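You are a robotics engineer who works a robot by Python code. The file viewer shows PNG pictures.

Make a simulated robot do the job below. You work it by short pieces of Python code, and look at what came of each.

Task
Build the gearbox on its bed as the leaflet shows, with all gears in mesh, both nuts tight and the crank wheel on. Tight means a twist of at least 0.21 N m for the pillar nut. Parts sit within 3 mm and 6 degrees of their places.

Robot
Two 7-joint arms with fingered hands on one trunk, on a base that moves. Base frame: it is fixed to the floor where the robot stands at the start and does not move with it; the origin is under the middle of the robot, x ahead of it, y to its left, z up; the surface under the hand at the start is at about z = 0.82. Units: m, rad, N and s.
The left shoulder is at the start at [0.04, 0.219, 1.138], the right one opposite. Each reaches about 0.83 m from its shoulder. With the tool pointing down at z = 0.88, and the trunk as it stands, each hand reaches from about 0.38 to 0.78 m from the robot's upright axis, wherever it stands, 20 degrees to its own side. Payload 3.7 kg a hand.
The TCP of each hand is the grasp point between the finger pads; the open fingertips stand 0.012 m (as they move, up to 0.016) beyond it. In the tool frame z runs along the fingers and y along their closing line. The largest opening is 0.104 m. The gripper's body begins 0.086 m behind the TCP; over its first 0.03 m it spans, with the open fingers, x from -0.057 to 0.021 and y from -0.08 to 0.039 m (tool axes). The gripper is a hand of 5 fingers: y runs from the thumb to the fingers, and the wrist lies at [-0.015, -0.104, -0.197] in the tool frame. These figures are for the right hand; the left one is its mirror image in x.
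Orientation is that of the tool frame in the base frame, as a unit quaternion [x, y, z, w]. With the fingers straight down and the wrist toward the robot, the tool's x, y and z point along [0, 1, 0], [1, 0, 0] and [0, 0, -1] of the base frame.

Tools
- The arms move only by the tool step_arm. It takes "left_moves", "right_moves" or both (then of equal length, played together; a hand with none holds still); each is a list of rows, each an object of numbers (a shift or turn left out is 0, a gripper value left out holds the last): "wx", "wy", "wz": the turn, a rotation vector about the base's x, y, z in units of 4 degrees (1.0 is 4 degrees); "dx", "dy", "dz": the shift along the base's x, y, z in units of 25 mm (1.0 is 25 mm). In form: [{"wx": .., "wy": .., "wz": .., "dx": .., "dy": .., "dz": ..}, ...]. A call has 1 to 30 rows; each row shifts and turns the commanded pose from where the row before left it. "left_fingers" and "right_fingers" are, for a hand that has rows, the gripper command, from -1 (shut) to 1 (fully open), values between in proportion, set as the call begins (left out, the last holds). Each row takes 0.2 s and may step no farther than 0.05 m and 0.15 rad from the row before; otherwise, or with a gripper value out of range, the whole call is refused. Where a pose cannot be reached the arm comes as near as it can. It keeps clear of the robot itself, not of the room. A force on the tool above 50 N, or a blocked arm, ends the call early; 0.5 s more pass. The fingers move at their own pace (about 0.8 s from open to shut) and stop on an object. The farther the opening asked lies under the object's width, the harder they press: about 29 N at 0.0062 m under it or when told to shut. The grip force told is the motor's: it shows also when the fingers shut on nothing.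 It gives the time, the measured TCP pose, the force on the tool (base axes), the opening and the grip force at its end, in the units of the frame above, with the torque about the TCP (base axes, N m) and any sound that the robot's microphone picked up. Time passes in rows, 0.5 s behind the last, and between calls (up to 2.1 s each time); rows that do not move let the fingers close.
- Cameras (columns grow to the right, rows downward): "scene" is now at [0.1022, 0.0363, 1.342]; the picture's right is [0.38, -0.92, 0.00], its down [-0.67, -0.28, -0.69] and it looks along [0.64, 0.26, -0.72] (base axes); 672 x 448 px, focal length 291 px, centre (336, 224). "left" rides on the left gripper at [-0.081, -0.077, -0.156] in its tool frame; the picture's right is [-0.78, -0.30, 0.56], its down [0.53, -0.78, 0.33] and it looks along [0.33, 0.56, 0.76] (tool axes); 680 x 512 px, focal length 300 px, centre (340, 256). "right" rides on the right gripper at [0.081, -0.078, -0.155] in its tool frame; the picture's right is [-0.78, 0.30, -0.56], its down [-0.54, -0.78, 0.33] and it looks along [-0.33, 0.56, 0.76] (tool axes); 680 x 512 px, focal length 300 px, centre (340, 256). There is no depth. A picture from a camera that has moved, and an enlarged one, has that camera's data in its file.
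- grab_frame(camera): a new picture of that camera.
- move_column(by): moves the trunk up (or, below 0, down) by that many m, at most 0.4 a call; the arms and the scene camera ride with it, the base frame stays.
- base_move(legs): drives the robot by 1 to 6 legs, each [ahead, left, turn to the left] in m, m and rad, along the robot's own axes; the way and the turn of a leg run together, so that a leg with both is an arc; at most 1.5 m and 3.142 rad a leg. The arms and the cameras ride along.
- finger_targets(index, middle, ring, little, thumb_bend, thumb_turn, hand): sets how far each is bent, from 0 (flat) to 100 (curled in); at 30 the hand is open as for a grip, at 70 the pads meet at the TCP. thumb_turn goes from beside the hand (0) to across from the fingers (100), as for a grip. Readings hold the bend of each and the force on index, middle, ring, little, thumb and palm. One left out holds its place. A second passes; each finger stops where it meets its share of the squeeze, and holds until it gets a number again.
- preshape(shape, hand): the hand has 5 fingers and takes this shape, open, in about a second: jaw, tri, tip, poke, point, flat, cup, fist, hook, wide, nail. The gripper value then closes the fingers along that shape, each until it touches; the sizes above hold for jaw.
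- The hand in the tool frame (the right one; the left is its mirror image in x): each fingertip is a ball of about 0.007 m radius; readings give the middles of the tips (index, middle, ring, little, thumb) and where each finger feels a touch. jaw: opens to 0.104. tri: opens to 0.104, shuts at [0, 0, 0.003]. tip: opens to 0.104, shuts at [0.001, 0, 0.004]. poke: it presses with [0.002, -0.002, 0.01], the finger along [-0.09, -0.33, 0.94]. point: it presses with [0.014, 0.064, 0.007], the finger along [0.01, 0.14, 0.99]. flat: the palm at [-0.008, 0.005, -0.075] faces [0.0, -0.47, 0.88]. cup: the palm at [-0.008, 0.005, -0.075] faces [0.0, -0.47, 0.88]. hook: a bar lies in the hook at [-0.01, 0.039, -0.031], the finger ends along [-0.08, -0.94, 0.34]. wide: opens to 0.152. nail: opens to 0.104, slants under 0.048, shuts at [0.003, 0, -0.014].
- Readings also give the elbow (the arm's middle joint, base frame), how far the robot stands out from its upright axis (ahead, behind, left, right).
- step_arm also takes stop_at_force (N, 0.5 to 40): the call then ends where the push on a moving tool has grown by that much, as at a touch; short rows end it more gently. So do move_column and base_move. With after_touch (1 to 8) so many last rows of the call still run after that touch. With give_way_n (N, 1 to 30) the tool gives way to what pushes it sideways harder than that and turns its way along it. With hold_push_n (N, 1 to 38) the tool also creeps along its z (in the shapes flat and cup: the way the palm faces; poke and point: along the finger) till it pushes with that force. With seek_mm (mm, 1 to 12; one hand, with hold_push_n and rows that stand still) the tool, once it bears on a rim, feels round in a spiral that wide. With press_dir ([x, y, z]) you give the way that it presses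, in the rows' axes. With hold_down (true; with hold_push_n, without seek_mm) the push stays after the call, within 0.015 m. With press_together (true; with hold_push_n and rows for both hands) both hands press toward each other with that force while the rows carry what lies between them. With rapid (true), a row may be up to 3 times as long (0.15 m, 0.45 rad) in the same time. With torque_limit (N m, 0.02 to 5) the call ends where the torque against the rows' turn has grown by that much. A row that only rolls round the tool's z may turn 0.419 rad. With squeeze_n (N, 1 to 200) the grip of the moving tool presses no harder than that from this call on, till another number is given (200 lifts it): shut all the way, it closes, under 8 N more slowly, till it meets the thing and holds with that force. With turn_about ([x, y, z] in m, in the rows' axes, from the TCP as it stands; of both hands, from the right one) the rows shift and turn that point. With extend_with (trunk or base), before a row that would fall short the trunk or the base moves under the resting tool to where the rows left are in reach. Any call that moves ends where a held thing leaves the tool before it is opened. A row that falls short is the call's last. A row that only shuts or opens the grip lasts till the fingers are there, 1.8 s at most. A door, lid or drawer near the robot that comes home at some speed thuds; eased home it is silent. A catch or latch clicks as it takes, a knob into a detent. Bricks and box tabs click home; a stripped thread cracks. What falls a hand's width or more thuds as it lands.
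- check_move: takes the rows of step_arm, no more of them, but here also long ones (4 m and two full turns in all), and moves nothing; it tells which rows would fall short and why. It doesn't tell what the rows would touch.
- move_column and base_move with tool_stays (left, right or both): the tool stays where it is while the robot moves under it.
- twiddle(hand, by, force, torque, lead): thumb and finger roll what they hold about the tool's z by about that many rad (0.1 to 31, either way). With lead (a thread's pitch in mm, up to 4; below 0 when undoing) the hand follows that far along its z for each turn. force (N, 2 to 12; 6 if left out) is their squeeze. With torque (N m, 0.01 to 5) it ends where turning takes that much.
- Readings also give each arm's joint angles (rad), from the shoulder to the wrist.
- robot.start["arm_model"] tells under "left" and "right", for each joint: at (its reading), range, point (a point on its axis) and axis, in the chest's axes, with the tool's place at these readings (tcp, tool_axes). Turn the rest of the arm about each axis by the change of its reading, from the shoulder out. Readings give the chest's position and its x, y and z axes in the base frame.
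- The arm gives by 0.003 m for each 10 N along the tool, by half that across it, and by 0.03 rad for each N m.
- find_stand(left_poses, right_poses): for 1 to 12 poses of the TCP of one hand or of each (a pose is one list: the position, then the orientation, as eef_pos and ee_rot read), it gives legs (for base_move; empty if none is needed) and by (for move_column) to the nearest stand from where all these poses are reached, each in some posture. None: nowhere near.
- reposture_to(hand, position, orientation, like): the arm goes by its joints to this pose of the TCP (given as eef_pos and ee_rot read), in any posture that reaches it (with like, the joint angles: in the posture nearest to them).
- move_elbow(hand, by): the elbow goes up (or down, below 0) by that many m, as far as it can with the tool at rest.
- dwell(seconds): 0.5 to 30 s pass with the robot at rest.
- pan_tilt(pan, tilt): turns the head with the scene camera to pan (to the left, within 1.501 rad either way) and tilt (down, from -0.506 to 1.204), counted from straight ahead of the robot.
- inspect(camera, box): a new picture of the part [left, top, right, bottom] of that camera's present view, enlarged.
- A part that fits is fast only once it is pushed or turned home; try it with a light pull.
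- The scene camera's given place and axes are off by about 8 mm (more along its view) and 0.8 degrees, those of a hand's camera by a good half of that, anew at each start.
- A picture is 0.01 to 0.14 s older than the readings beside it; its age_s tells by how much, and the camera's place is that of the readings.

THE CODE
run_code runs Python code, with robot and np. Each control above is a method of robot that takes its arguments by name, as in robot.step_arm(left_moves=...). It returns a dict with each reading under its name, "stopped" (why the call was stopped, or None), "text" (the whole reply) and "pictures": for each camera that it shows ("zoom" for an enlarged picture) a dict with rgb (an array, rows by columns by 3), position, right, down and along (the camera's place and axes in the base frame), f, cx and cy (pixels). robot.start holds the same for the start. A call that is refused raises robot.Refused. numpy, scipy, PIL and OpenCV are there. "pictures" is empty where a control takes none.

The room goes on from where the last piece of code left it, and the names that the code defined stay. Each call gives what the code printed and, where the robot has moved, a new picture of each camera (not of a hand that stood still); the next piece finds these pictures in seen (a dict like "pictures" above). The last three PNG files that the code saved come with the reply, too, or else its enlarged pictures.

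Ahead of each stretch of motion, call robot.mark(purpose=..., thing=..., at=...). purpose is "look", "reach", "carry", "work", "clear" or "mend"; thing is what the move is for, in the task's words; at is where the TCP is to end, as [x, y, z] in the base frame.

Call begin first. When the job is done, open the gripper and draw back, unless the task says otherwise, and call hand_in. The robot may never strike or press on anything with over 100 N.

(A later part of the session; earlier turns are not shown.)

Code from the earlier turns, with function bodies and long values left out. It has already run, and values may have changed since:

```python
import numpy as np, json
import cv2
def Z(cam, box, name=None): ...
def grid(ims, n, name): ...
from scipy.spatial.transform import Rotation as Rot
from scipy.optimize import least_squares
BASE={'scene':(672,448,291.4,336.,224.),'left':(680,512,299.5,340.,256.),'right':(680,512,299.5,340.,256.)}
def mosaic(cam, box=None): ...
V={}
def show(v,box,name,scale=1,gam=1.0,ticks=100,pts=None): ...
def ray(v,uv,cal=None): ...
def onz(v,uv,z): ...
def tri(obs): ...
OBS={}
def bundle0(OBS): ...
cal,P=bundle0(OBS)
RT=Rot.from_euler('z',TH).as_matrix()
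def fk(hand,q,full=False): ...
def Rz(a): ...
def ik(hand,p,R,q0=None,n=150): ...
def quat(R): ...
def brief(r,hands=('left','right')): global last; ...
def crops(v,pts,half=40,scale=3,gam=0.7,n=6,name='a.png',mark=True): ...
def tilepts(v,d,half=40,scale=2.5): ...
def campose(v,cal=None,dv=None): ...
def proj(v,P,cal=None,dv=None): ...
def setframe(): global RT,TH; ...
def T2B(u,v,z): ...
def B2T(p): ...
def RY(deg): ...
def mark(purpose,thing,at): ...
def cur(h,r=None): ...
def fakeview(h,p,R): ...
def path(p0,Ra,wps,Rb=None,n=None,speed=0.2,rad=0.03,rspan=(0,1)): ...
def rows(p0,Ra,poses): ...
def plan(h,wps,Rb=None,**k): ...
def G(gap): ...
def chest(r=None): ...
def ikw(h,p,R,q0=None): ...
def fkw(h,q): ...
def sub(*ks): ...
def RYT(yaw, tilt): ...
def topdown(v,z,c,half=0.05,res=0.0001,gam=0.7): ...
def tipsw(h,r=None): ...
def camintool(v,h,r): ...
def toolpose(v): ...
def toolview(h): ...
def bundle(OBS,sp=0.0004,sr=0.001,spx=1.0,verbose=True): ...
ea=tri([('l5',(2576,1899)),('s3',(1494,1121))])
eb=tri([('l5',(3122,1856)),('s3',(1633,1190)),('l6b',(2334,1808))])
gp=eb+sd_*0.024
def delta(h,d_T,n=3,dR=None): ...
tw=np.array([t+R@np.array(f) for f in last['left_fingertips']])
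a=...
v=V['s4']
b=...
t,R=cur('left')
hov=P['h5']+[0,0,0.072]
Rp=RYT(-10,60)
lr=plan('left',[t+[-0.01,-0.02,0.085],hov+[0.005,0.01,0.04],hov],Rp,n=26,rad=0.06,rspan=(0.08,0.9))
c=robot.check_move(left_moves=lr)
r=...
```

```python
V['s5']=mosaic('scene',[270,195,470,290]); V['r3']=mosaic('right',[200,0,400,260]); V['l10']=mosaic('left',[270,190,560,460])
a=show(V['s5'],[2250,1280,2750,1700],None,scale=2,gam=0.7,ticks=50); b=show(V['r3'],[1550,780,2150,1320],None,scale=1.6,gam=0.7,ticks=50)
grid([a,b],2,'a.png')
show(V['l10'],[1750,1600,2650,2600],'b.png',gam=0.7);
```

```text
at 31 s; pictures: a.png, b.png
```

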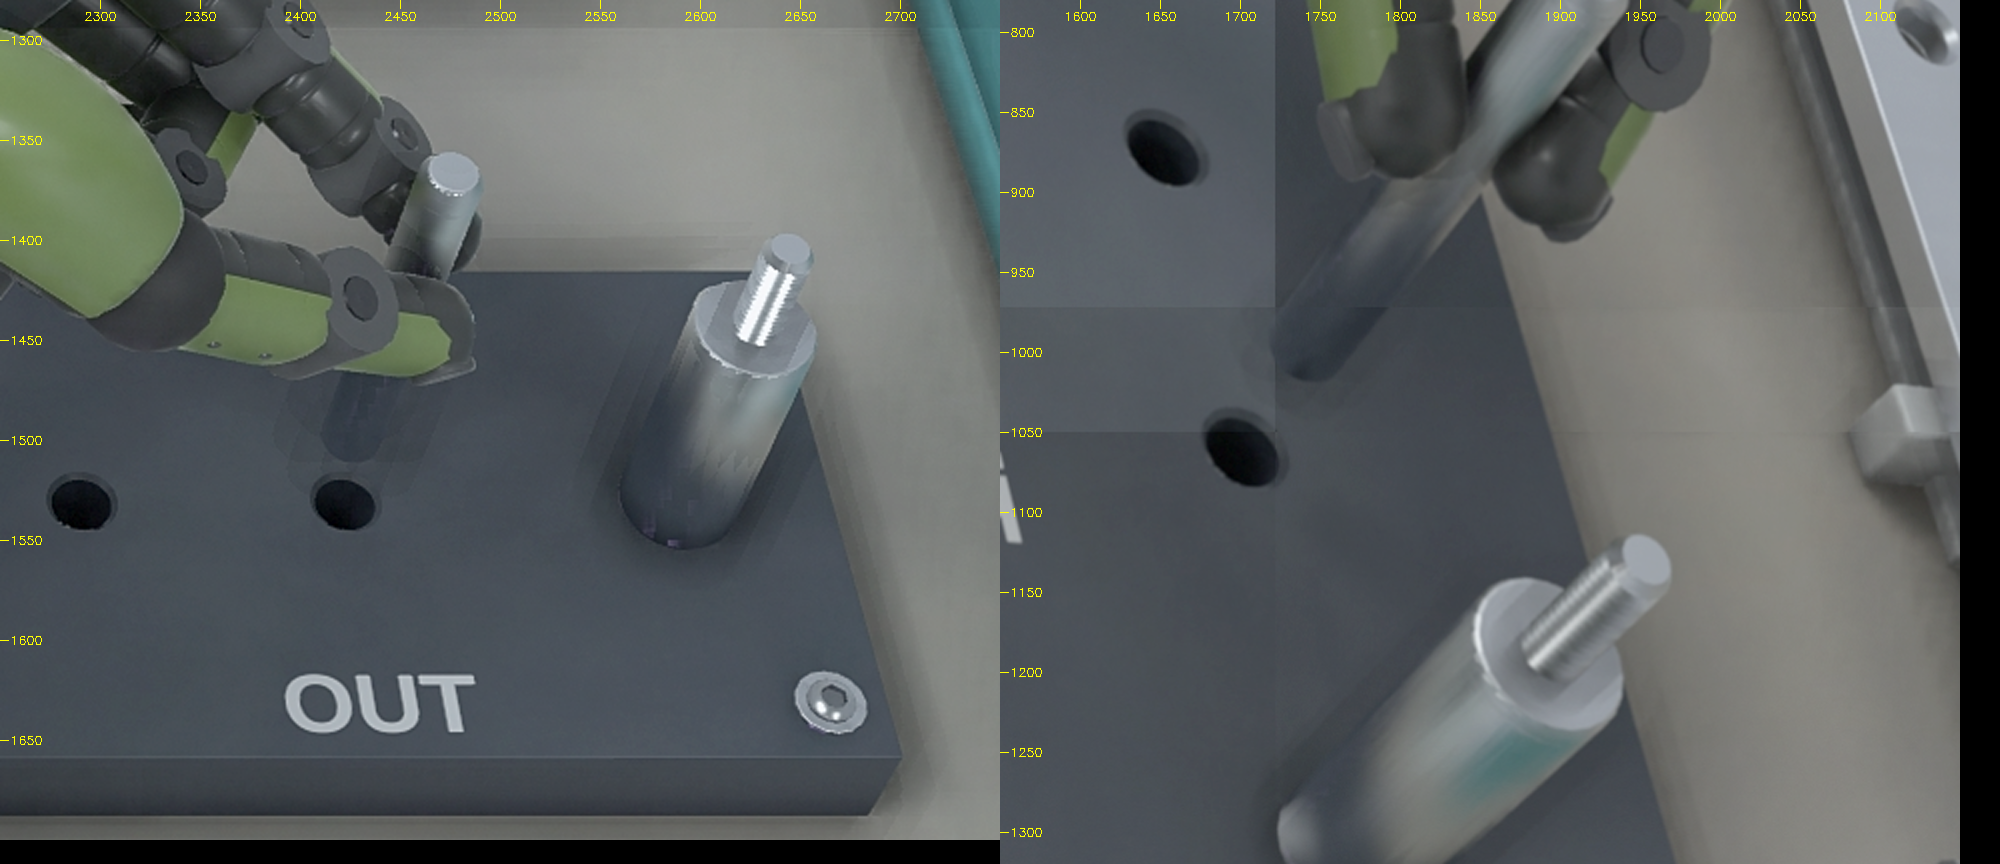

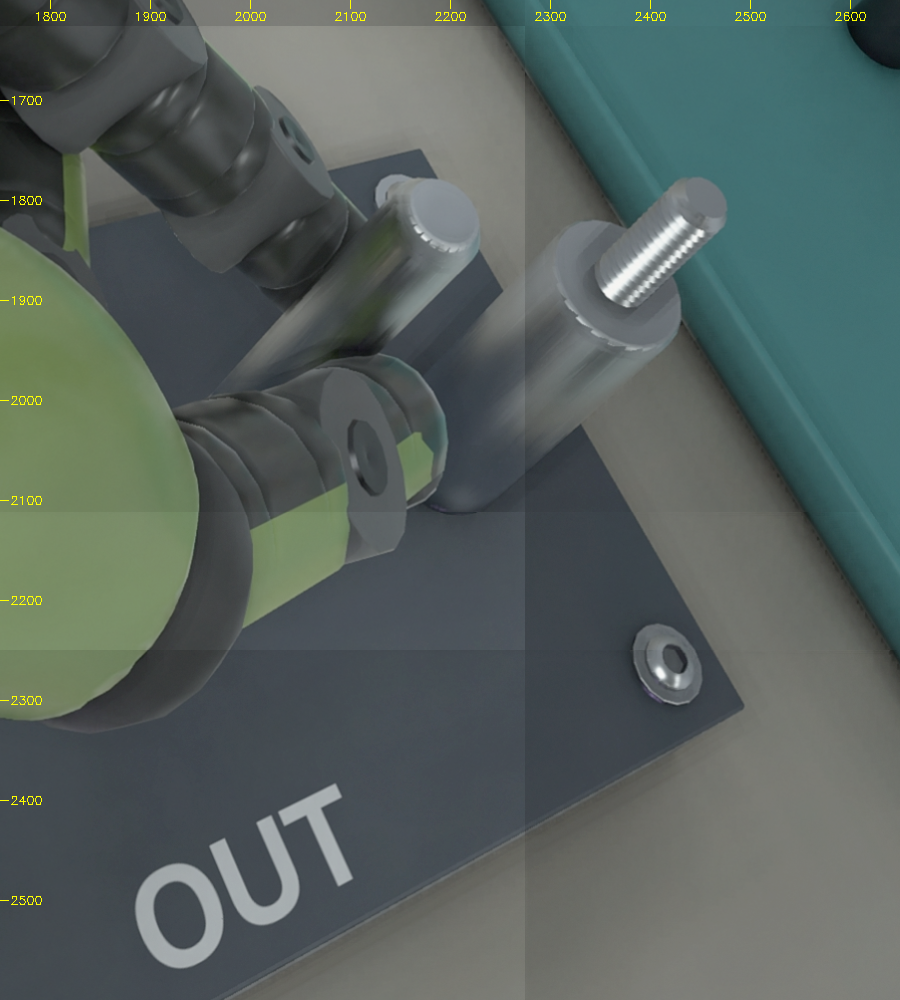

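```python
from scipy.ndimage import map_coordinates, gaussian_filter1d
P['OUT']=T2B(-36,-91,P['h3'][2]); P['IN']=T2B(-36,91,P['h3'][2])
REFS={n:[v for v in OBS if n in OBS[v]] for n in P}
REFS['OUT']=['s0','s1','l0','r0','r2']; REFS['IN']=['s0','s1','l0','r1','r2']
def patch(v,c,half,res):
    n=int(round(2*half/res))|1; a=(np.arange(n)-(n-1)/2)*res
    U,W=np.meshgrid(-a,-a,indexing='ij'); Pw=np.stack([U,W,np.zeros_like(U)],-1)@RT.T+c
    uv=proj(v,Pw).astype(np.float32)-0.5
    im=cv2.remap(v['rgb'],uv[...,0],uv[...,1],cv2.INTER_LINEAR)
    return im
def locate(v,names,thr=0.85,search=0.005,verbose=True):
    res=0.0001; obs={}; v['dv']=np.zeros(6)
    for n in names:
        c=P[n]; uv=proj(v,c)
        if not(0<uv[0]<v['rgb'].shape[1] and 0<uv[1]<v['rgb'].shape[0]) or not REFS.get(n): continue
        d=c-v['position']; d/=np.linalg.norm(d)
        if d@v['along']<0.3: continue
        ref=max(REFS[n],key=lambda k:d@((c-V[k]['position'])/np.linalg.norm(c-V[k]['position'])))
        half={'OUT':0.012,'IN':0.008,'tL':0.0045,'tR':0.0045,'b1':0.012}.get(n,0.0045 if n[:2]=='rs' and n!='rscrew' else 0.0075)
        T=patch(V[ref],c,half,res); I=patch(v,c,half+search,res)
        if (T.sum(2)==0).any(): continue
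        g=lambda im:cv2.GaussianBlur(np.sqrt(im.astype(np.float32).mean(2)),(0,0),2)
        m=cv2.matchTemplate(g(I),g(T),cv2.TM_CCOEFF_NORMED); _,mx,_,(x,y)=cv2.minMaxLoc(m)
        if mx<thr or not(0<x<m.shape[1]-1 and 0<y<m.shape[0]-1): continue
        fx=x+0.5*(m[y,x-1]-m[y,x+1])/(m[y,x-1]-2*mx+m[y,x+1]); fy=y+0.5*(m[y-1,x]-m[y+1,x])/(m[y-1,x]-2*mx+m[y+1,x])
        off=-np.array([fy-(m.shape[0]-1)/2,fx-(m.shape[1]-1)/2,0])*res
        obs[n]=proj(v,c+RT@off)
    return fitview(v,obs,verbose)
def fitview(v,obs,verbose=True):
    if not obs:
        if verbose: print('no landmarks',v['cam'])
        return obs
    X=np.array([P[n] for n in obs]); uv=np.array(list(obs.values()))
    sg=np.maximum(0.7,0.00015*v['f']/np.linalg.norm(X-v['position'],axis=1))[:,None]
    s=least_squares(lambda d:np.r_[d/np.r_[[0.0015]*3,[0.0007]*3],((proj(v,X,None,d)-uv)/sg).ravel()],np.zeros(6),x_scale=1e-3,loss='soft_l1',f_scale=1.5)
    v['dv']=s.x; v['obs']=obs
    if verbose: print(v['cam'],'dv',np.round(s.x*1000,1),{n:round(float(np.linalg.norm(e)),1) for n,e in zip(obs,proj(v,X)-uv)})
    return obs
BEDL=['h1','h2','h3','h4','h5','sfl','sfr','sbr','tL','tR','OUT','IN','b0','b1','b2','b3','b4','b5','b6']
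for k in ('s5','r3','l10'): locate(V[k],BEDL)
def perp(a):
    e=np.cross(a,[1,0,0] if abs(a[0])<0.9 else [0,1,0]); e/=np.linalg.norm(e); return e,np.cross(a,e)
def contour(v,c,a,items):
    """items: ('side',r,s0,s1,[sign]) ; ('ring',r,s,mode) mode all/near/far/(a0,a1 deg from the camera side). returns 3D points and tangents"""
    cp=campose(v)[1]; X=[];Tn=[]
    w=cp-c; w=w-a*(w@a); D=np.linalg.norm(w); w/=D; n=np.cross(a,w)
    for it in items:
        if it[0]=='side':
            r=it[1]; k=r/D
            for sg in (it[4:] or (1,-1)):
                for s in np.linspace(it[2],it[3],max(3,int(abs(it[3]-it[2])/0.001))):
                    X.append(c+a*s+r*(k*w+sg*np.sqrt(1-k*k)*n)); Tn.append(a)
        else:
            r,s,m=it[1:4]; a0,a1={'all':(-180,170),'near':(-75,75),'far':(105,255)}.get(m,m) if isinstance(m,str) else m
            for th in np.radians(np.linspace(a0,a1,max(3,int((a1-a0)/8)))):
                X.append(c+a*s+r*(np.cos(th)*w+np.sin(th)*n)); Tn.append(-np.sin(th)*w+np.cos(th)*n)
    return np.array(X),np.array(Tn)
def edges(v,X,Tn,rng):
    uv=proj(v,X); t=proj(v,X+Tn*1e-4)-uv; t/=np.linalg.norm(t,axis=1,keepdims=True); nrm=np.stack([-t[:,1],t[:,0]],1)
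    s=np.arange(-rng-4,rng+4.01,0.5); prof=0
    x0,y0=np.maximum(uv.min(0).astype(int)-int(rng)-12,0); x1,y1=uv.max(0).astype(int)+int(rng)+12
    im=np.sqrt(v['rgb'][y0:y1,x0:x1].astype(np.float32))
    for k in (-3,-1.5,0,1.5,3):
        q=uv[:,None]+s[None,:,None]*nrm[:,None]+k*t[:,None]-0.5-[x0,y0]
        prof=prof+cv2.remap(im,q[...,0].astype(np.float32),q[...,1].astype(np.float32),cv2.INTER_LINEAR)
    g=np.linalg.norm(gaussian_filter1d(prof,2.0,axis=1,order=1),axis=2)*np.exp(-0.5*(s/(rng*1.2))**2)[None]
    g[:,:8]=0; g[:,-8:]=0; j=g.argmax(1)
    return uv+s[j][:,None]*nrm,nrm,g.max(1)
def fitaxis(specs,c,a,rngs=(8,5,3,2.5),sa=0.1,sc=0.005,verbose=True):
    """specs: list of (view,items). c: origin on the axis, a: axis"""
    c=np.array(c,float); a=np.array(a,float)/np.linalg.norm(a); c0,a0=c.copy(),a.copy(); e1,e2=perp(a0); x=np.zeros(5)
    def un(x): aa=a0+x[3]*e1+x[4]*e2; return c0+x[:3],aa/np.linalg.norm(aa)
    for rng in rngs:
        E=[edges(v,*contour(v,*un(x),it),rng*(1 if v['cam']=='scene' else 1.6)) for v,it in specs]
        def res(x):
            r=[x[:3]/sc,x[3:]/sa]
            for (v,it),(q,nrm,g) in zip(specs,E):
                r.append(((proj(v,contour(v,*un(x),it)[0])-q)*nrm).sum(1)/(1.0 if v['cam']=='scene' else 1.8))
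            return np.concatenate(r)
        s=least_squares(res,x,x_scale=np.r_[[1e-3]*3,[1e-2]*2],loss='cauchy',f_scale=1); x=s.x
    if verbose: print('fit median |res| %.2f'%np.median(np.abs(s.fun[5:])),'inliers %.2f'%np.mean(np.abs(s.fun[5:])<1.2))
    return un(x)
def overlay(specs,c,a,name,size=640,extra=None,pad=1.25,gam=0.6):
    ims=[]
    for v,it in specs:
        X=contour(v,c,a,it)[0]; uv=proj(v,X); al=uv if extra is None else np.vstack([uv,proj(v,np.array(extra))])
        m=(al.min(0)+al.max(0))/2; h=(al.max(0)-al.min(0)).max()/2*pad+10
        pts=[tuple(q) for q in uv]+([] if extra is None else [(q[0],q[1],(0,255,0)) for q in proj(v,np.array(extra))])
        x0,y0=max(0,int(m[0]-h)),max(0,int(m[1]-h))
        ims.append(show(v,[x0,y0,x0+int(2*h),y0+int(2*h)],None,scale=size/int(2*h),gam=gam,ticks=50 if h<250 else 100,pts=pts))
    grid(ims,min(3,len(ims)),name)
def lean(a): aT=RT.T@a; return np.round(np.degrees(aT[:2]/aT[2]),2)
top=tri([('s5',(2476.5,1366)),('l10',(2192,1813))]); foot=tri([('s5',(2427,1498)),('r3',(1747,995))])
print(B2T(top),B2T(foot),np.linalg.norm(top-foot))
a=(top-foot)/np.linalg.norm(top-foot); LS=0.075
sp=[(V['s5'],[('ring',.004,0,'all'),('side',.005,-.02,-.003),('side',.005,-.073,-.062),('ring',.0046,-.0745,'near')]),
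    (V['r3'],[('side',.005,-.016,-.003),('side',.005,-.073,-.04),('ring',.004,0,'all'),('ring',.0046,-.0745,'near')]),
    (V['l10'],[('ring',.004,0,'all'),('side',.005,-.02,-.003)])]
c,a=fitaxis(sp,top,a); print(B2T(c),B2T(c-a*LS),lean(a),B2T(P['h5']))
overlay(sp,c,a,'a.png')
```

```text
scene dv [ 0.1  0.1  0.3 -0.   0.   0. ] {'sfr': 0.1, 'OUT': 0.1, 'IN': 0.1, 'b0': 0.1, 'b1': 0.1, 'b5': 0.1, 'b6': 0.1}
right dv [ 1.4  3.1 -0.5 -0.6 -0.8 -1.2] {'h1': 0.4, 'h2': 0.2, 'sfl': 0.3, 'sfr': 0.3, 'sbr': 0.3, 'tR': 0.3, 'OUT': 0.3, 'IN': 0.0, 'b3': 0.3, 'b4': 0.3, 'b5': 0.2}
left dv [ 3.8  0.3  2.   0.   1.3 -0.6] {'sfr': 0.3, 'tR': 5.3, 'OUT': 1.4, 'b6': 1.2}
[ -2.14 -90.44 931.6 ] [  0.05 -88.72 858.65] 0.0730013792836362
fit median |res| 0.50 inliers 0.90
[ -2.22 -90.6  931.41] [ -0.13 -88.3  856.48] [-1.6  -1.76] [ -0.03 -90.97 837.61]
at 31 s; pictures: a.png
```

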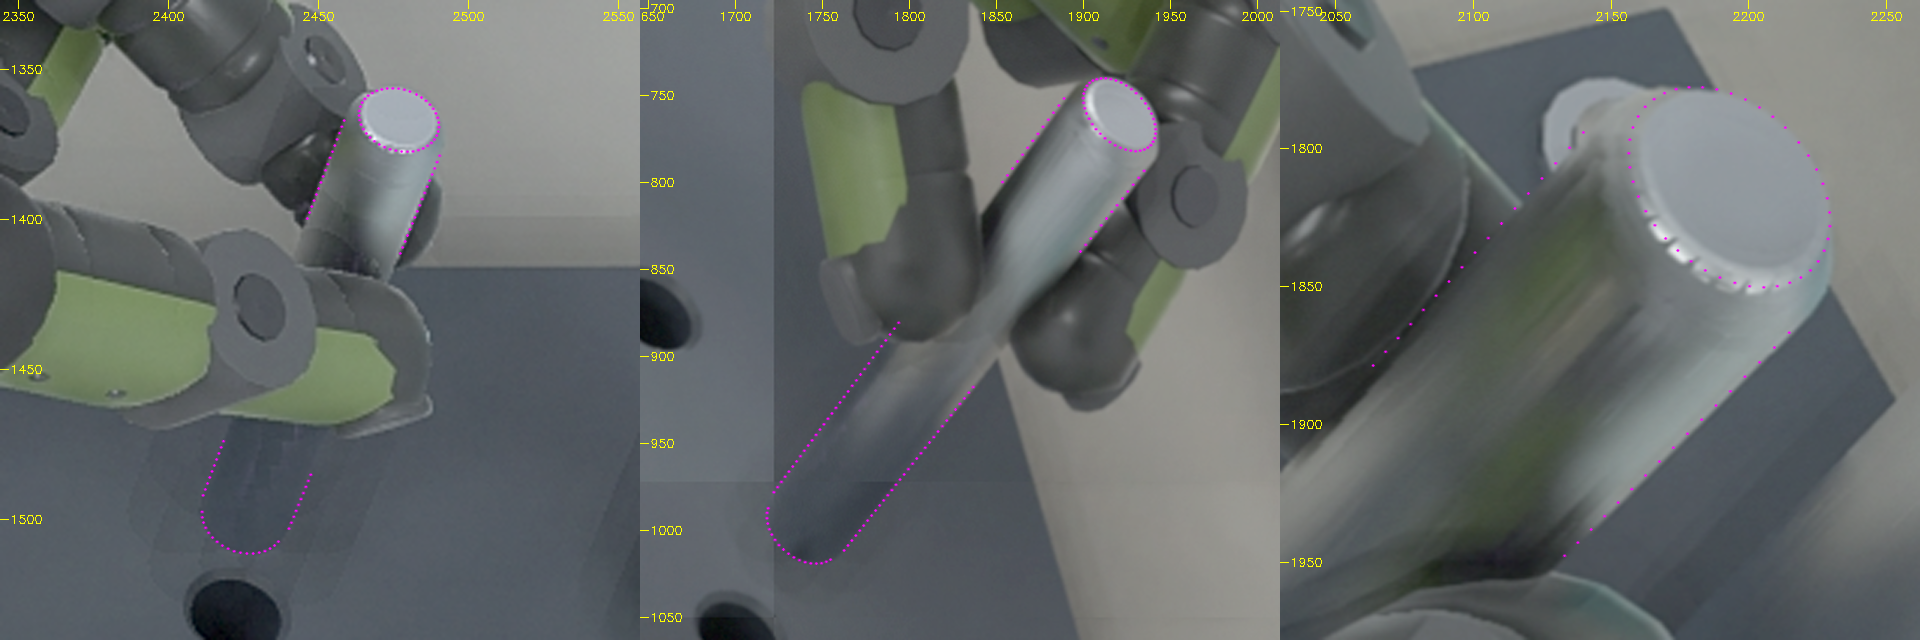

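```python
def correct(h,tcp,pt,a,target,n=4,extra_rot=None,gain=1.0):
    """rows that bring held point pt (axis a) to target with the axis upright"""
    ax=np.cross(a,[0,0,1.]); dR=Rot.from_rotvec(gain*ax/max(np.linalg.norm(ax),1e-9)*np.arcsin(min(1,np.linalg.norm(ax)))).as_matrix()
    if extra_rot is not None: dR=extra_rot@dR
    d=target+dR@(tcp-pt)-tcp; t,R=cur(h)
    return rows(t,R,path(t,R,[t+d],dR@R,n=n)),dR
tcp=toolpose(V['l10'])[0]
lr,dR=correct('left',tcp,c-a*LS,a,P['h5']+[0,0,0.003],n=5)
r=robot.step_arm(left_moves=lr,stop_at_force=4); brief(r,['left'])
def around(cam,pts,m=30):
    p=robot.grab_frame(camera=cam)['pictures'][cam]; p['cam']=cam
    uv=proj(p,np.array(pts)); W,H=BASE[cam][:2]
    b=[int(max(0,uv[:,0].min()-m)),int(max(0,uv[:,1].min()-m)),int(min(W,uv[:,0].max()+m)),int(min(H,uv[:,1].max()+m))]
    return mosaic(cam,b)
def bedviews(cams=('scene','right','left'),names=None,extra=()):
    out={}
    for cam in cams:
        if cam=='scene': v=mosaic('scene',[270,195,470,290])
        else: v=around(cam,[P[k] for k in ('sfl','sfr','sbr','tL','tR','h1','h5')]+list(extra),m=12)
        locate(v,names or BEDL); out[cam]=v
    return out
W=bedviews()
def shaftspec(W):
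    return [(W['scene'],[('ring',.0038,0,'all'),('side',.005,-.02,-.003),('side',.005,-.072,-.062)]),
    (W['right'],[('side',.005,-.016,-.003),('side',.005,-.072,-.04),('ring',.0038,0,'all')]),
    (W['left'],[('ring',.0038,0,'all'),('side',.005,-.02,-.003)])]
sp=shaftspec(W); c,a=fitaxis(sp,P['h5']+[0,0,0.003+LS],[0,0,1]); print(B2T(c),B2T(c-a*LS),lean(a),B2T(P['h5']))
overlay(sp,c,a,'a.png',extra=[P['h5']])
```

```text
t 32.1 stopped: None
  left [0.4847 0.1461 0.8931] [ 0.569  0.641 -0.352  0.376] F [-0.6, 0.5, -0.7] T [0.03, -0.03, -0.01] gap 0.0006 gf 6.1 ff [7.4, 0.0, 0.0, 0.1, 6.9, 0.0]
   ['left_touch: [[-0.0001, 0.0036, 0.0046], -, -, -, [0.0002, -0.0065, 0.0019]]', "left joints allow a turn about the tool's z of: [0.524, -2.443]"]
scene dv [0.1 0.  0.2 0.  0.1 0. ] {'sfr': 0.1, 'OUT': 0.1, 'IN': 0.1, 'b0': 0.1, 'b1': 0.2, 'b4': 0.3, 'b5': 0.1, 'b6': 0.0}
right dv [ 1.1  3.1 -0.8 -0.7 -0.8 -1. ] {'h1': 0.2, 'h2': 0.1, 'sfl': 0.2, 'sfr': 0.1, 'sbr': 0.5, 'tR': 0.4, 'OUT': 0.4, 'IN': 0.1}
left dv [ 0.9  0.2 -0.4 -0.2  1.1 -0.4] {'sfr': 0.3, 'OUT': 0.6}
fit median |res| 0.42 inliers 0.90
[ -0.2  -92.15 915.33] [ -0.63 -92.05 840.33] [ 0.33 -0.08] [ -0.03 -90.97 837.61]
at 32 s; pictures: scene, left, a.png
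```

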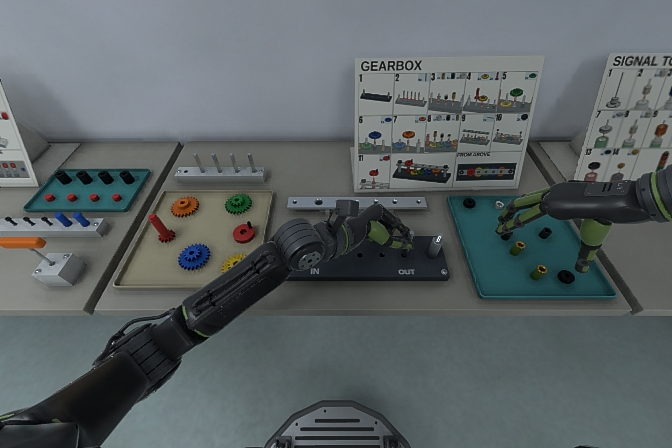

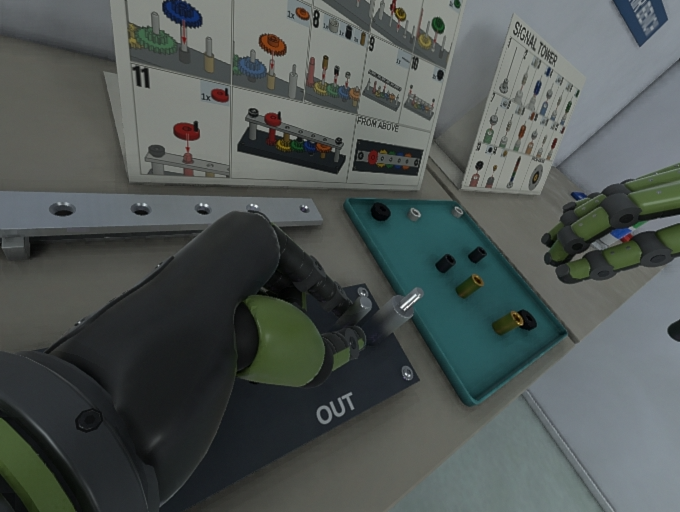

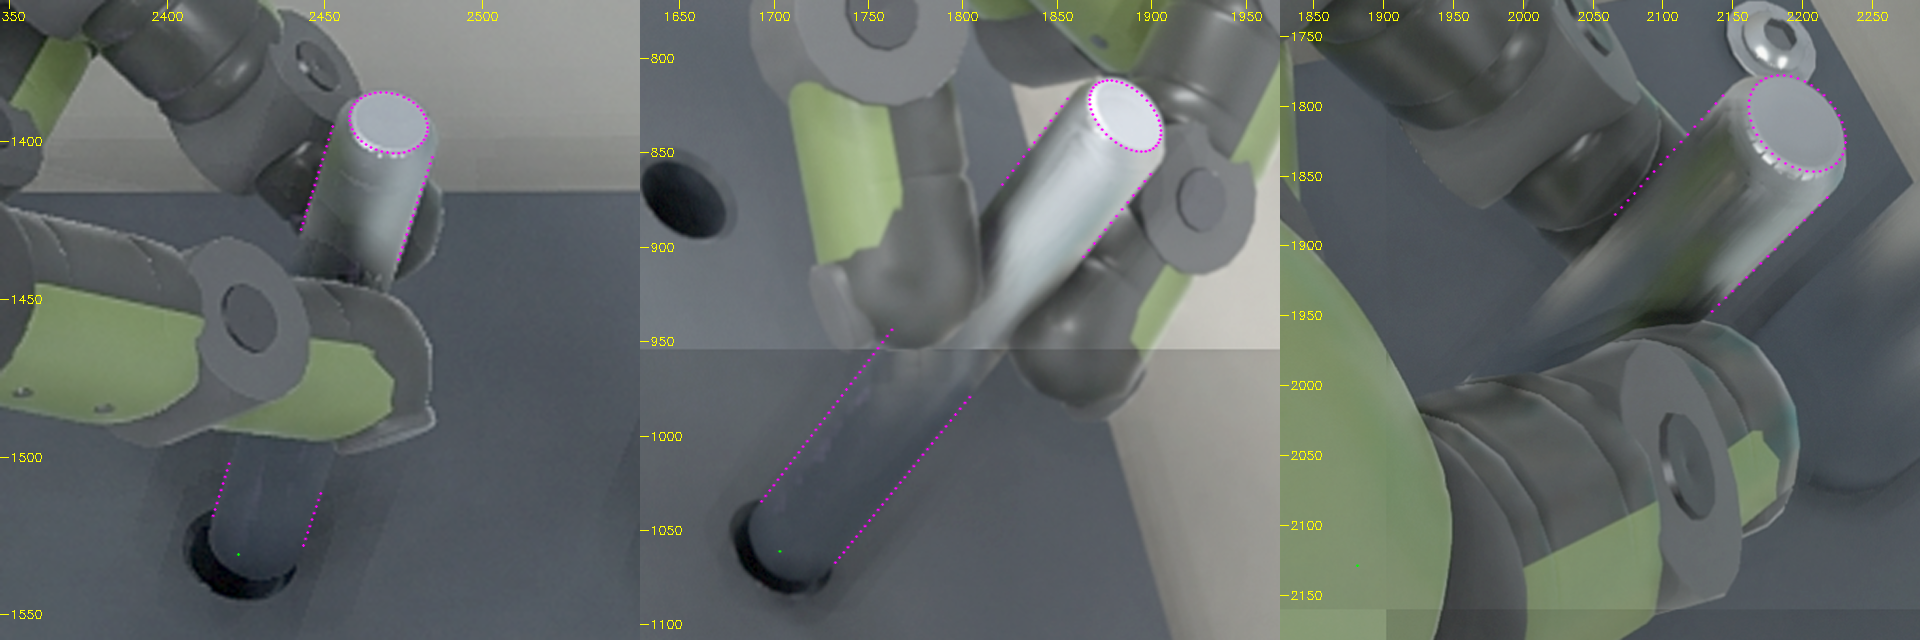

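```python
def trows(ds):
    o=[]
    for d in ds:
        b=RT@np.array(d[:3],float)/25; w=d[3]/4 if len(d)>3 else 0
        o.append(dict(dx=float(b[0]),dy=float(b[1]),dz=float(b[2]),wz=float(w)))
    return o
mark('work','shaft into bed hole 5',cur('left')[0]-[0,0,0.017])
r=robot.step_arm(left_moves=trows([(0.5,1.1,-1)]+[(0,0,-2)]*10),stop_at_force=6); brief(r,['left'])
W=bedviews(); sp=shaftspec(W)
top0=toolpose(W['left']); 
c2,a2=fitaxis([(v,[i for i in it if not(i[0]=='side' and i[2]<-0.05)]+([('side',.005,-.056,-.04)] if v['cam']=='right' else [])) for v,it in sp],np.r_[P['h5'][:2],c[2]+cur('left')[0][2]-0.8931],[0,0,1]); print(B2T(c2),B2T(c2-a2*LS),lean(a2))
overlay(sp,c2,a2,'a.png',extra=[P['h5']])
```

```text
t 34.6 stopped: None
  left [0.4866 0.1473 0.8735] [ 0.569  0.64  -0.353  0.377] F [-0.3, -0.5, 1.3] T [0.0, -0.02, 0.01] gap 0.0035 gf 6.1 ff [7.7, 0.1, 0.0, 0.0, 7.1, 0.0]
   ['left_touch: [[-0.0007, 0.0042, 0.0038], -, -, -, [-0.0012, -0.0052, 0.0017]]', "left joints allow a turn about the tool's z of: [5.236, -2.443]"]
scene dv [0.  0.1 0.3 0.  0.  0.1] {'sfr': 0.1, 'tR': 0.2, 'OUT': 0.0, 'b0': 0.0, 'b1': 0.2, 'b2': 0.1, 'b3': 0.1, 'b4': 0.1, 'b5': 0.1, 'b6': 0.1}
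right dv [ 1.4  2.5 -0.7 -0.8 -0.8 -1.2] {'h2': 0.1, 'sfl': 0.2, 'sfr': 0.1, 'sbr': 0.6, 'tR': 0.2, 'OUT': 0.3, 'IN': 0.4, 'b0': 0.3}
left dv [ 0.7  0.6  0.  -0.8  1.5 -0.2] {'sfr': 0.5, 'sbr': 0.5, 'OUT': 0.3}
fit median |res| 0.66 inliers 0.76
[  1.81 -91.43 897.79] [ -0.33 -91.41 822.82] [ 1.63 -0.02]
at 35 s; pictures: scene, left, a.png
```

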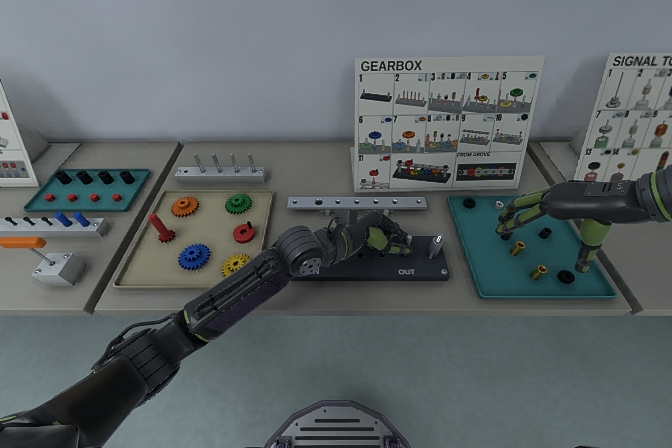

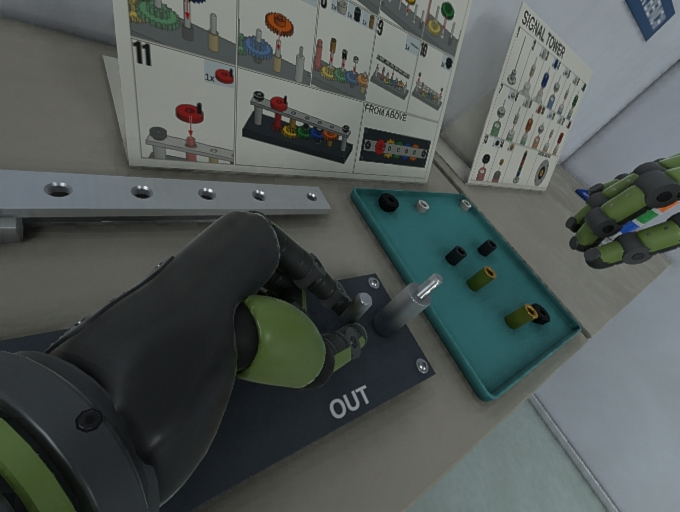

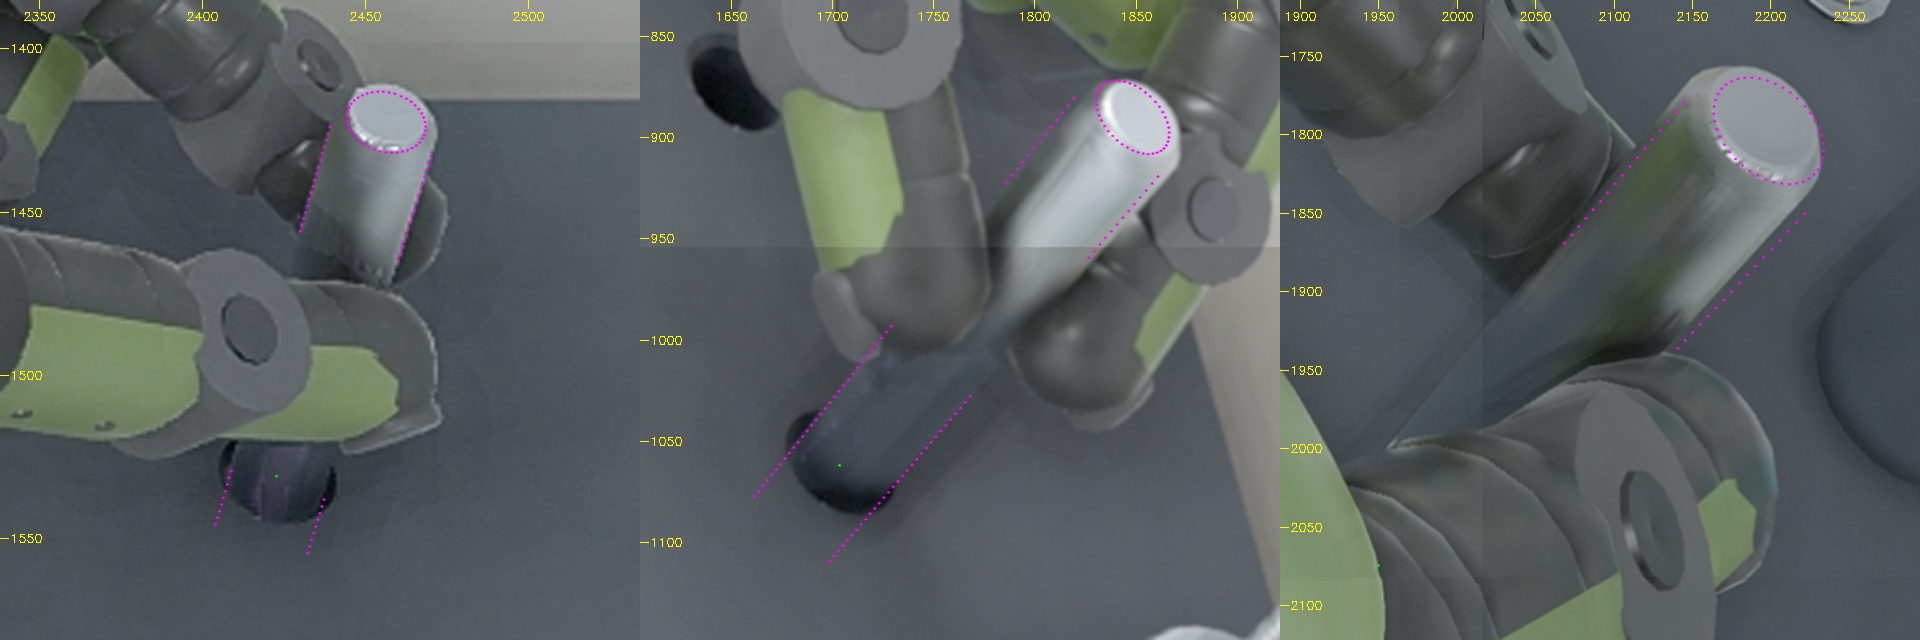

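```python
q=onz(V['s5'],(2701,1658.5),P['h3'][2]); print('bed corner',B2T(q),[(dz,np.round(proj(V['s5'],q-[0,0,dz/1000]),1)) for dz in (14,16,18)])
tp=lambda: None
r=robot.step_arm(left_moves=trows([(-0.7,0,-1)]+[(0,0,-1)]*2+[(0,0,0)]*2),stop_at_force=7); brief(r,['left']); print(r['left_fingertips'])
W=bedviews(); sp=shaftspec(W)
sp=[(v,[i for i in it if not(i[0]=='side' and i[2]<-0.05)]+([('side',.005,-.056,-.04)] if v['cam']=='right' else [])) for v,it in sp]
c2,a2=fitaxis(sp,c2,[0,0,1]); print(B2T(c2),B2T(c2-a2*LS),lean(a2))
overlay(sp,c2,a2,'a.png',extra=[P['h5']])
```

```text
bed corner [ -49.55 -174.76  837.6 ] [(14, array([2688.5, 1679.2])), (16, array([2686.7, 1682.1])), (18, array([2685., 1685.]))]
t 35.8 stopped: None
  left [0.4853 0.1439 0.8727] [ 0.569  0.639 -0.354  0.378] F [1.9, -5.7, 5.1] T [0.03, -0.02, -0.01] gap 0.0014 gf 14.2 ff [14.3, 0.1, 0.0, 0.0, 12.3, 0.0]
   ['left_mean force: [1.09, -4.8, 5.27]', 'left_touch: [[-0.0006, 0.0018, -0.0024], -, -, -, [0.0001, -0.0063, -0.0022]]', 'right_mean force: [-0.25, -0.31, 0.16]', "left joints allow a turn about the tool's z of: [5.061, -2.443]"]
[[-0.0023, 0.0054, 0.0031], [0.0093, -0.0029, -0.0593], [0.0249, -0.0038, -0.0665], [0.0365, -0.0054, -0.0706], [-0.0014, -0.0092, 0.0025]]
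scene dv [0.1 0.1 0.3 0.  0.1 0.1] {'sfr': 0.1, 'tR': 0.2, 'OUT': 0.0, 'b0': 0.1, 'b1': 0.2, 'b2': 0.0, 'b3': 0.1, 'b4': 0.1, 'b5': 0.1, 'b6': 0.1}
right dv [-0.1 -1.2 -0.3  0.3 -1.  -0.6] {'h2': 0.3, 'sfl': 0.1, 'sfr': 0.2, 'sbr': 0.2, 'tR': 0.0, 'OUT': 0.3, 'IN': 0.4, 'b0': 0.5}
left dv [ 0.8  0.4 -1.2 -0.4  0.8 -0.6] {'sfr': 0.5, 'sbr': 0.2, 'OUT': 1.1}
fit median |res| 0.22 inliers 0.89
[  0.22 -87.85 898.  ] [ -0.1  -91.23 823.07] [0.25 2.59]
at 36 s; pictures: scene, left, a.png
```

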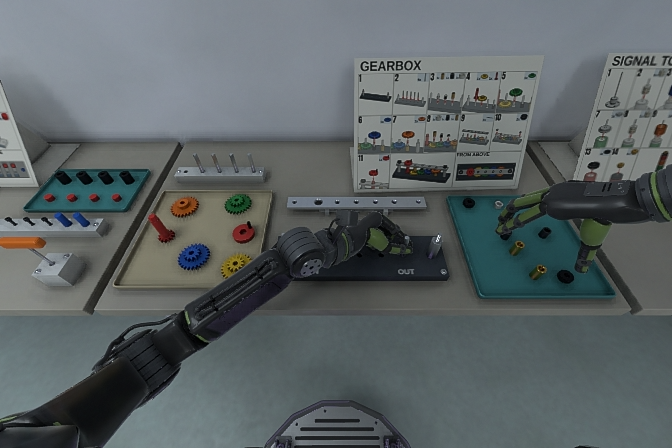

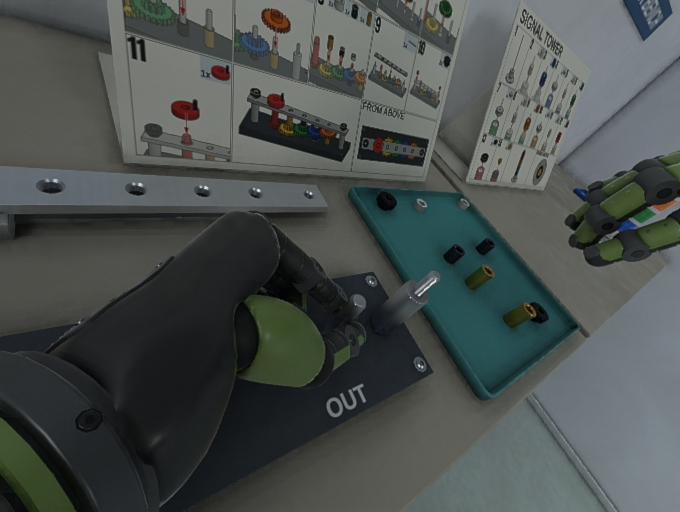

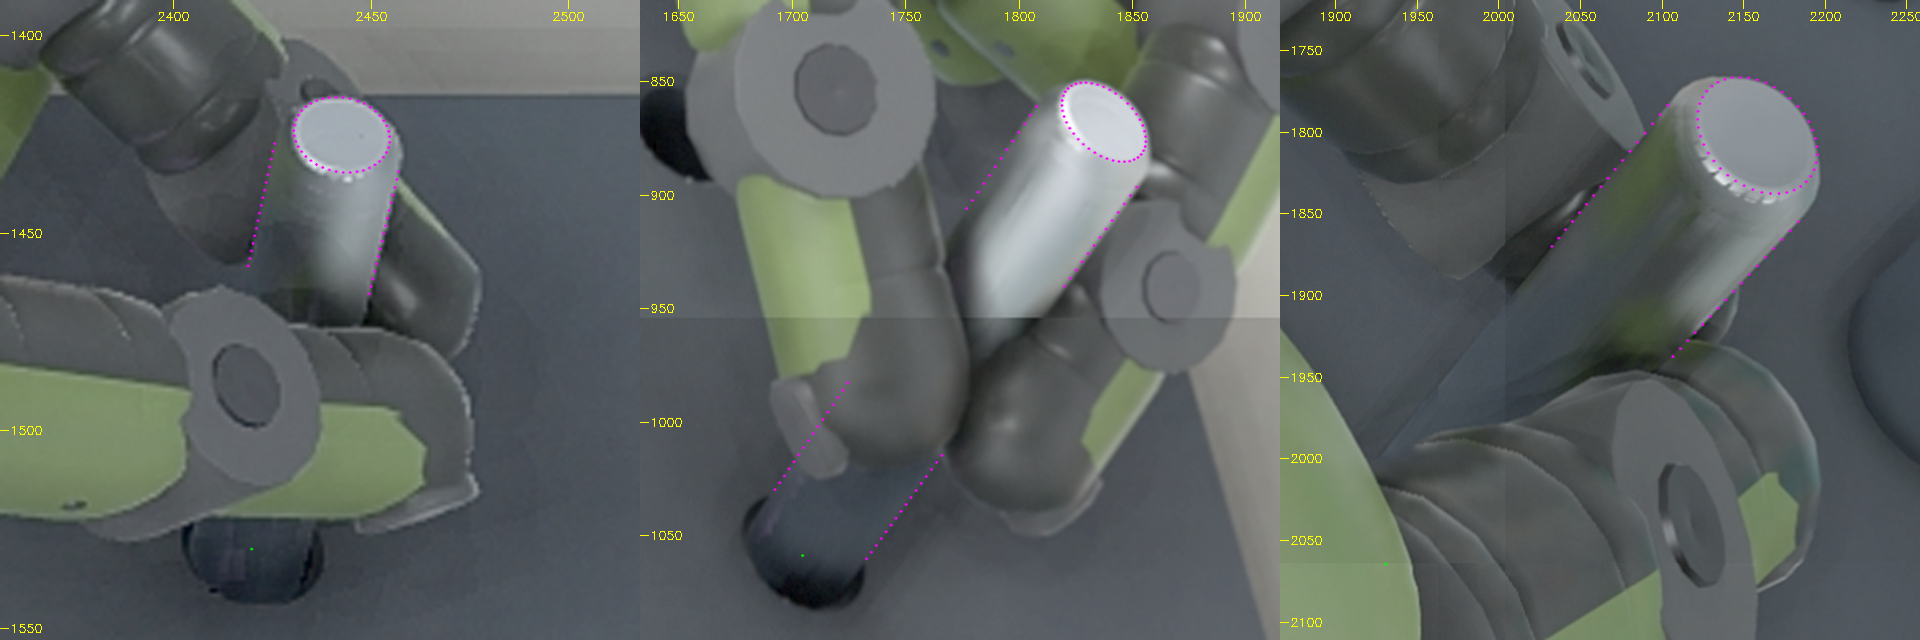

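```python
def RP(yaw,pitch=5): return RY(yaw)@Rot.from_euler('x',-np.radians(pitch)).as_matrix()
BALL=np.array([-0.0005,-0.0008,0.0035])
t,R=cur('left')
mark('clear','shaft in hole 5',t+[0,0.02,0.05])
r=robot.step_arm(left_moves=[{}],left_fingers=G(0.026)); brief(r,['left'])
Rg=RP(0); gp=P['rs2']+[0,0,-0.014]; tg=gp-Rg@BALL
mark('reach','second shaft',tg)
lr=plan('left',[T2B(0,-72,0.905),T2B(25,-45,0.975),tg+[0,0,0.08],tg],Rg,n=28,rad=0.05,rspan=(0.06,0.8))
c=robot.check_move(left_moves=lr); print(c['text'])
if 'every row is in reach' in c['text']:
    r=robot.step_arm(left_moves=lr,left_fingers=G(0.026)); brief(r,['left']); print(tg,r['left_fingertips'],r['left_joint angles'])
    V['l11']=mosaic('left',[290,150,680,512]); v=V['l11']; locate(v,['rs2','rs3','rs4','rs5','rscrew','orange'],thr=0.75)
    t,R=toolpose(v); tw=np.array([t+R@np.array(f) for f in last['left_fingertips']])
    print('rel',R.T@(gp-t)*1000)
    show(v,[1750,1400,2950,2400],'a.png',gam=0.7,pts=list(proj(v,np.array([tw[0],tw[4],gp,P['rs2'],P['rs3']]))));
```

```text
t 38.1 stopped: None
  left [0.4863 0.1429 0.8728] [ 0.57   0.639 -0.352  0.377] F [-0.4, -0.1, -0.1] T [0.05, 0.0, 0.04] gap 0.0298 gf 0.1 ff [0.1, 0.1, 0.0, 0.1, 0.1, 0.0]
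   ['left_mean force: [0.37, -0.9, 0.23]', 'right_mean force: [0.11, 0.05, -0.05]', "left joints allow a turn about the tool's z of: [5.061, -2.443]"]
every row is in reach
left fingertips at the last pose, as now bent (base frame): [[0.62, 0.703, 0.881], [0.589, 0.702, 0.93], [0.581, 0.717, 0.938], [0.576, 0.728, 0.944], [0.579, 0.691, 0.879]]
t 44.1 stopped: None
  left [0.5987 0.6971 0.8837] [0.599 0.8   0.034 0.028] F [0.1, -0.5, 1.0] T [-0.01, 0.0, -0.03] gap 0.0297 gf 0.0 ff [0.0, 0.0, 0.1, 0.0, 0.1, 0.0]
   ["left joints allow a turn about the tool's z of: [0.698, -1.396]"]
[0.5993 0.692  0.8871] [[0.0008, 0.0199, 0.0044], [0.0088, -0.004, -0.0475], [0.0246, -0.0063, -0.0559], [0.0365, -0.0081, -0.062], [0.0006, -0.0214, 0.0019]] [1.126, 0.663, -0.859, 0.988, 0.92, -0.984, 0.192]
left dv [-0.3  0.1  0.3  0.1  1.4  0.1] {'rs4': 0.1, 'rs5': 1.4, 'rscrew': 0.7}
rel [-5.8359 -1.6471 -0.9831]
at 44 s; pictures: scene, left, a.png
```

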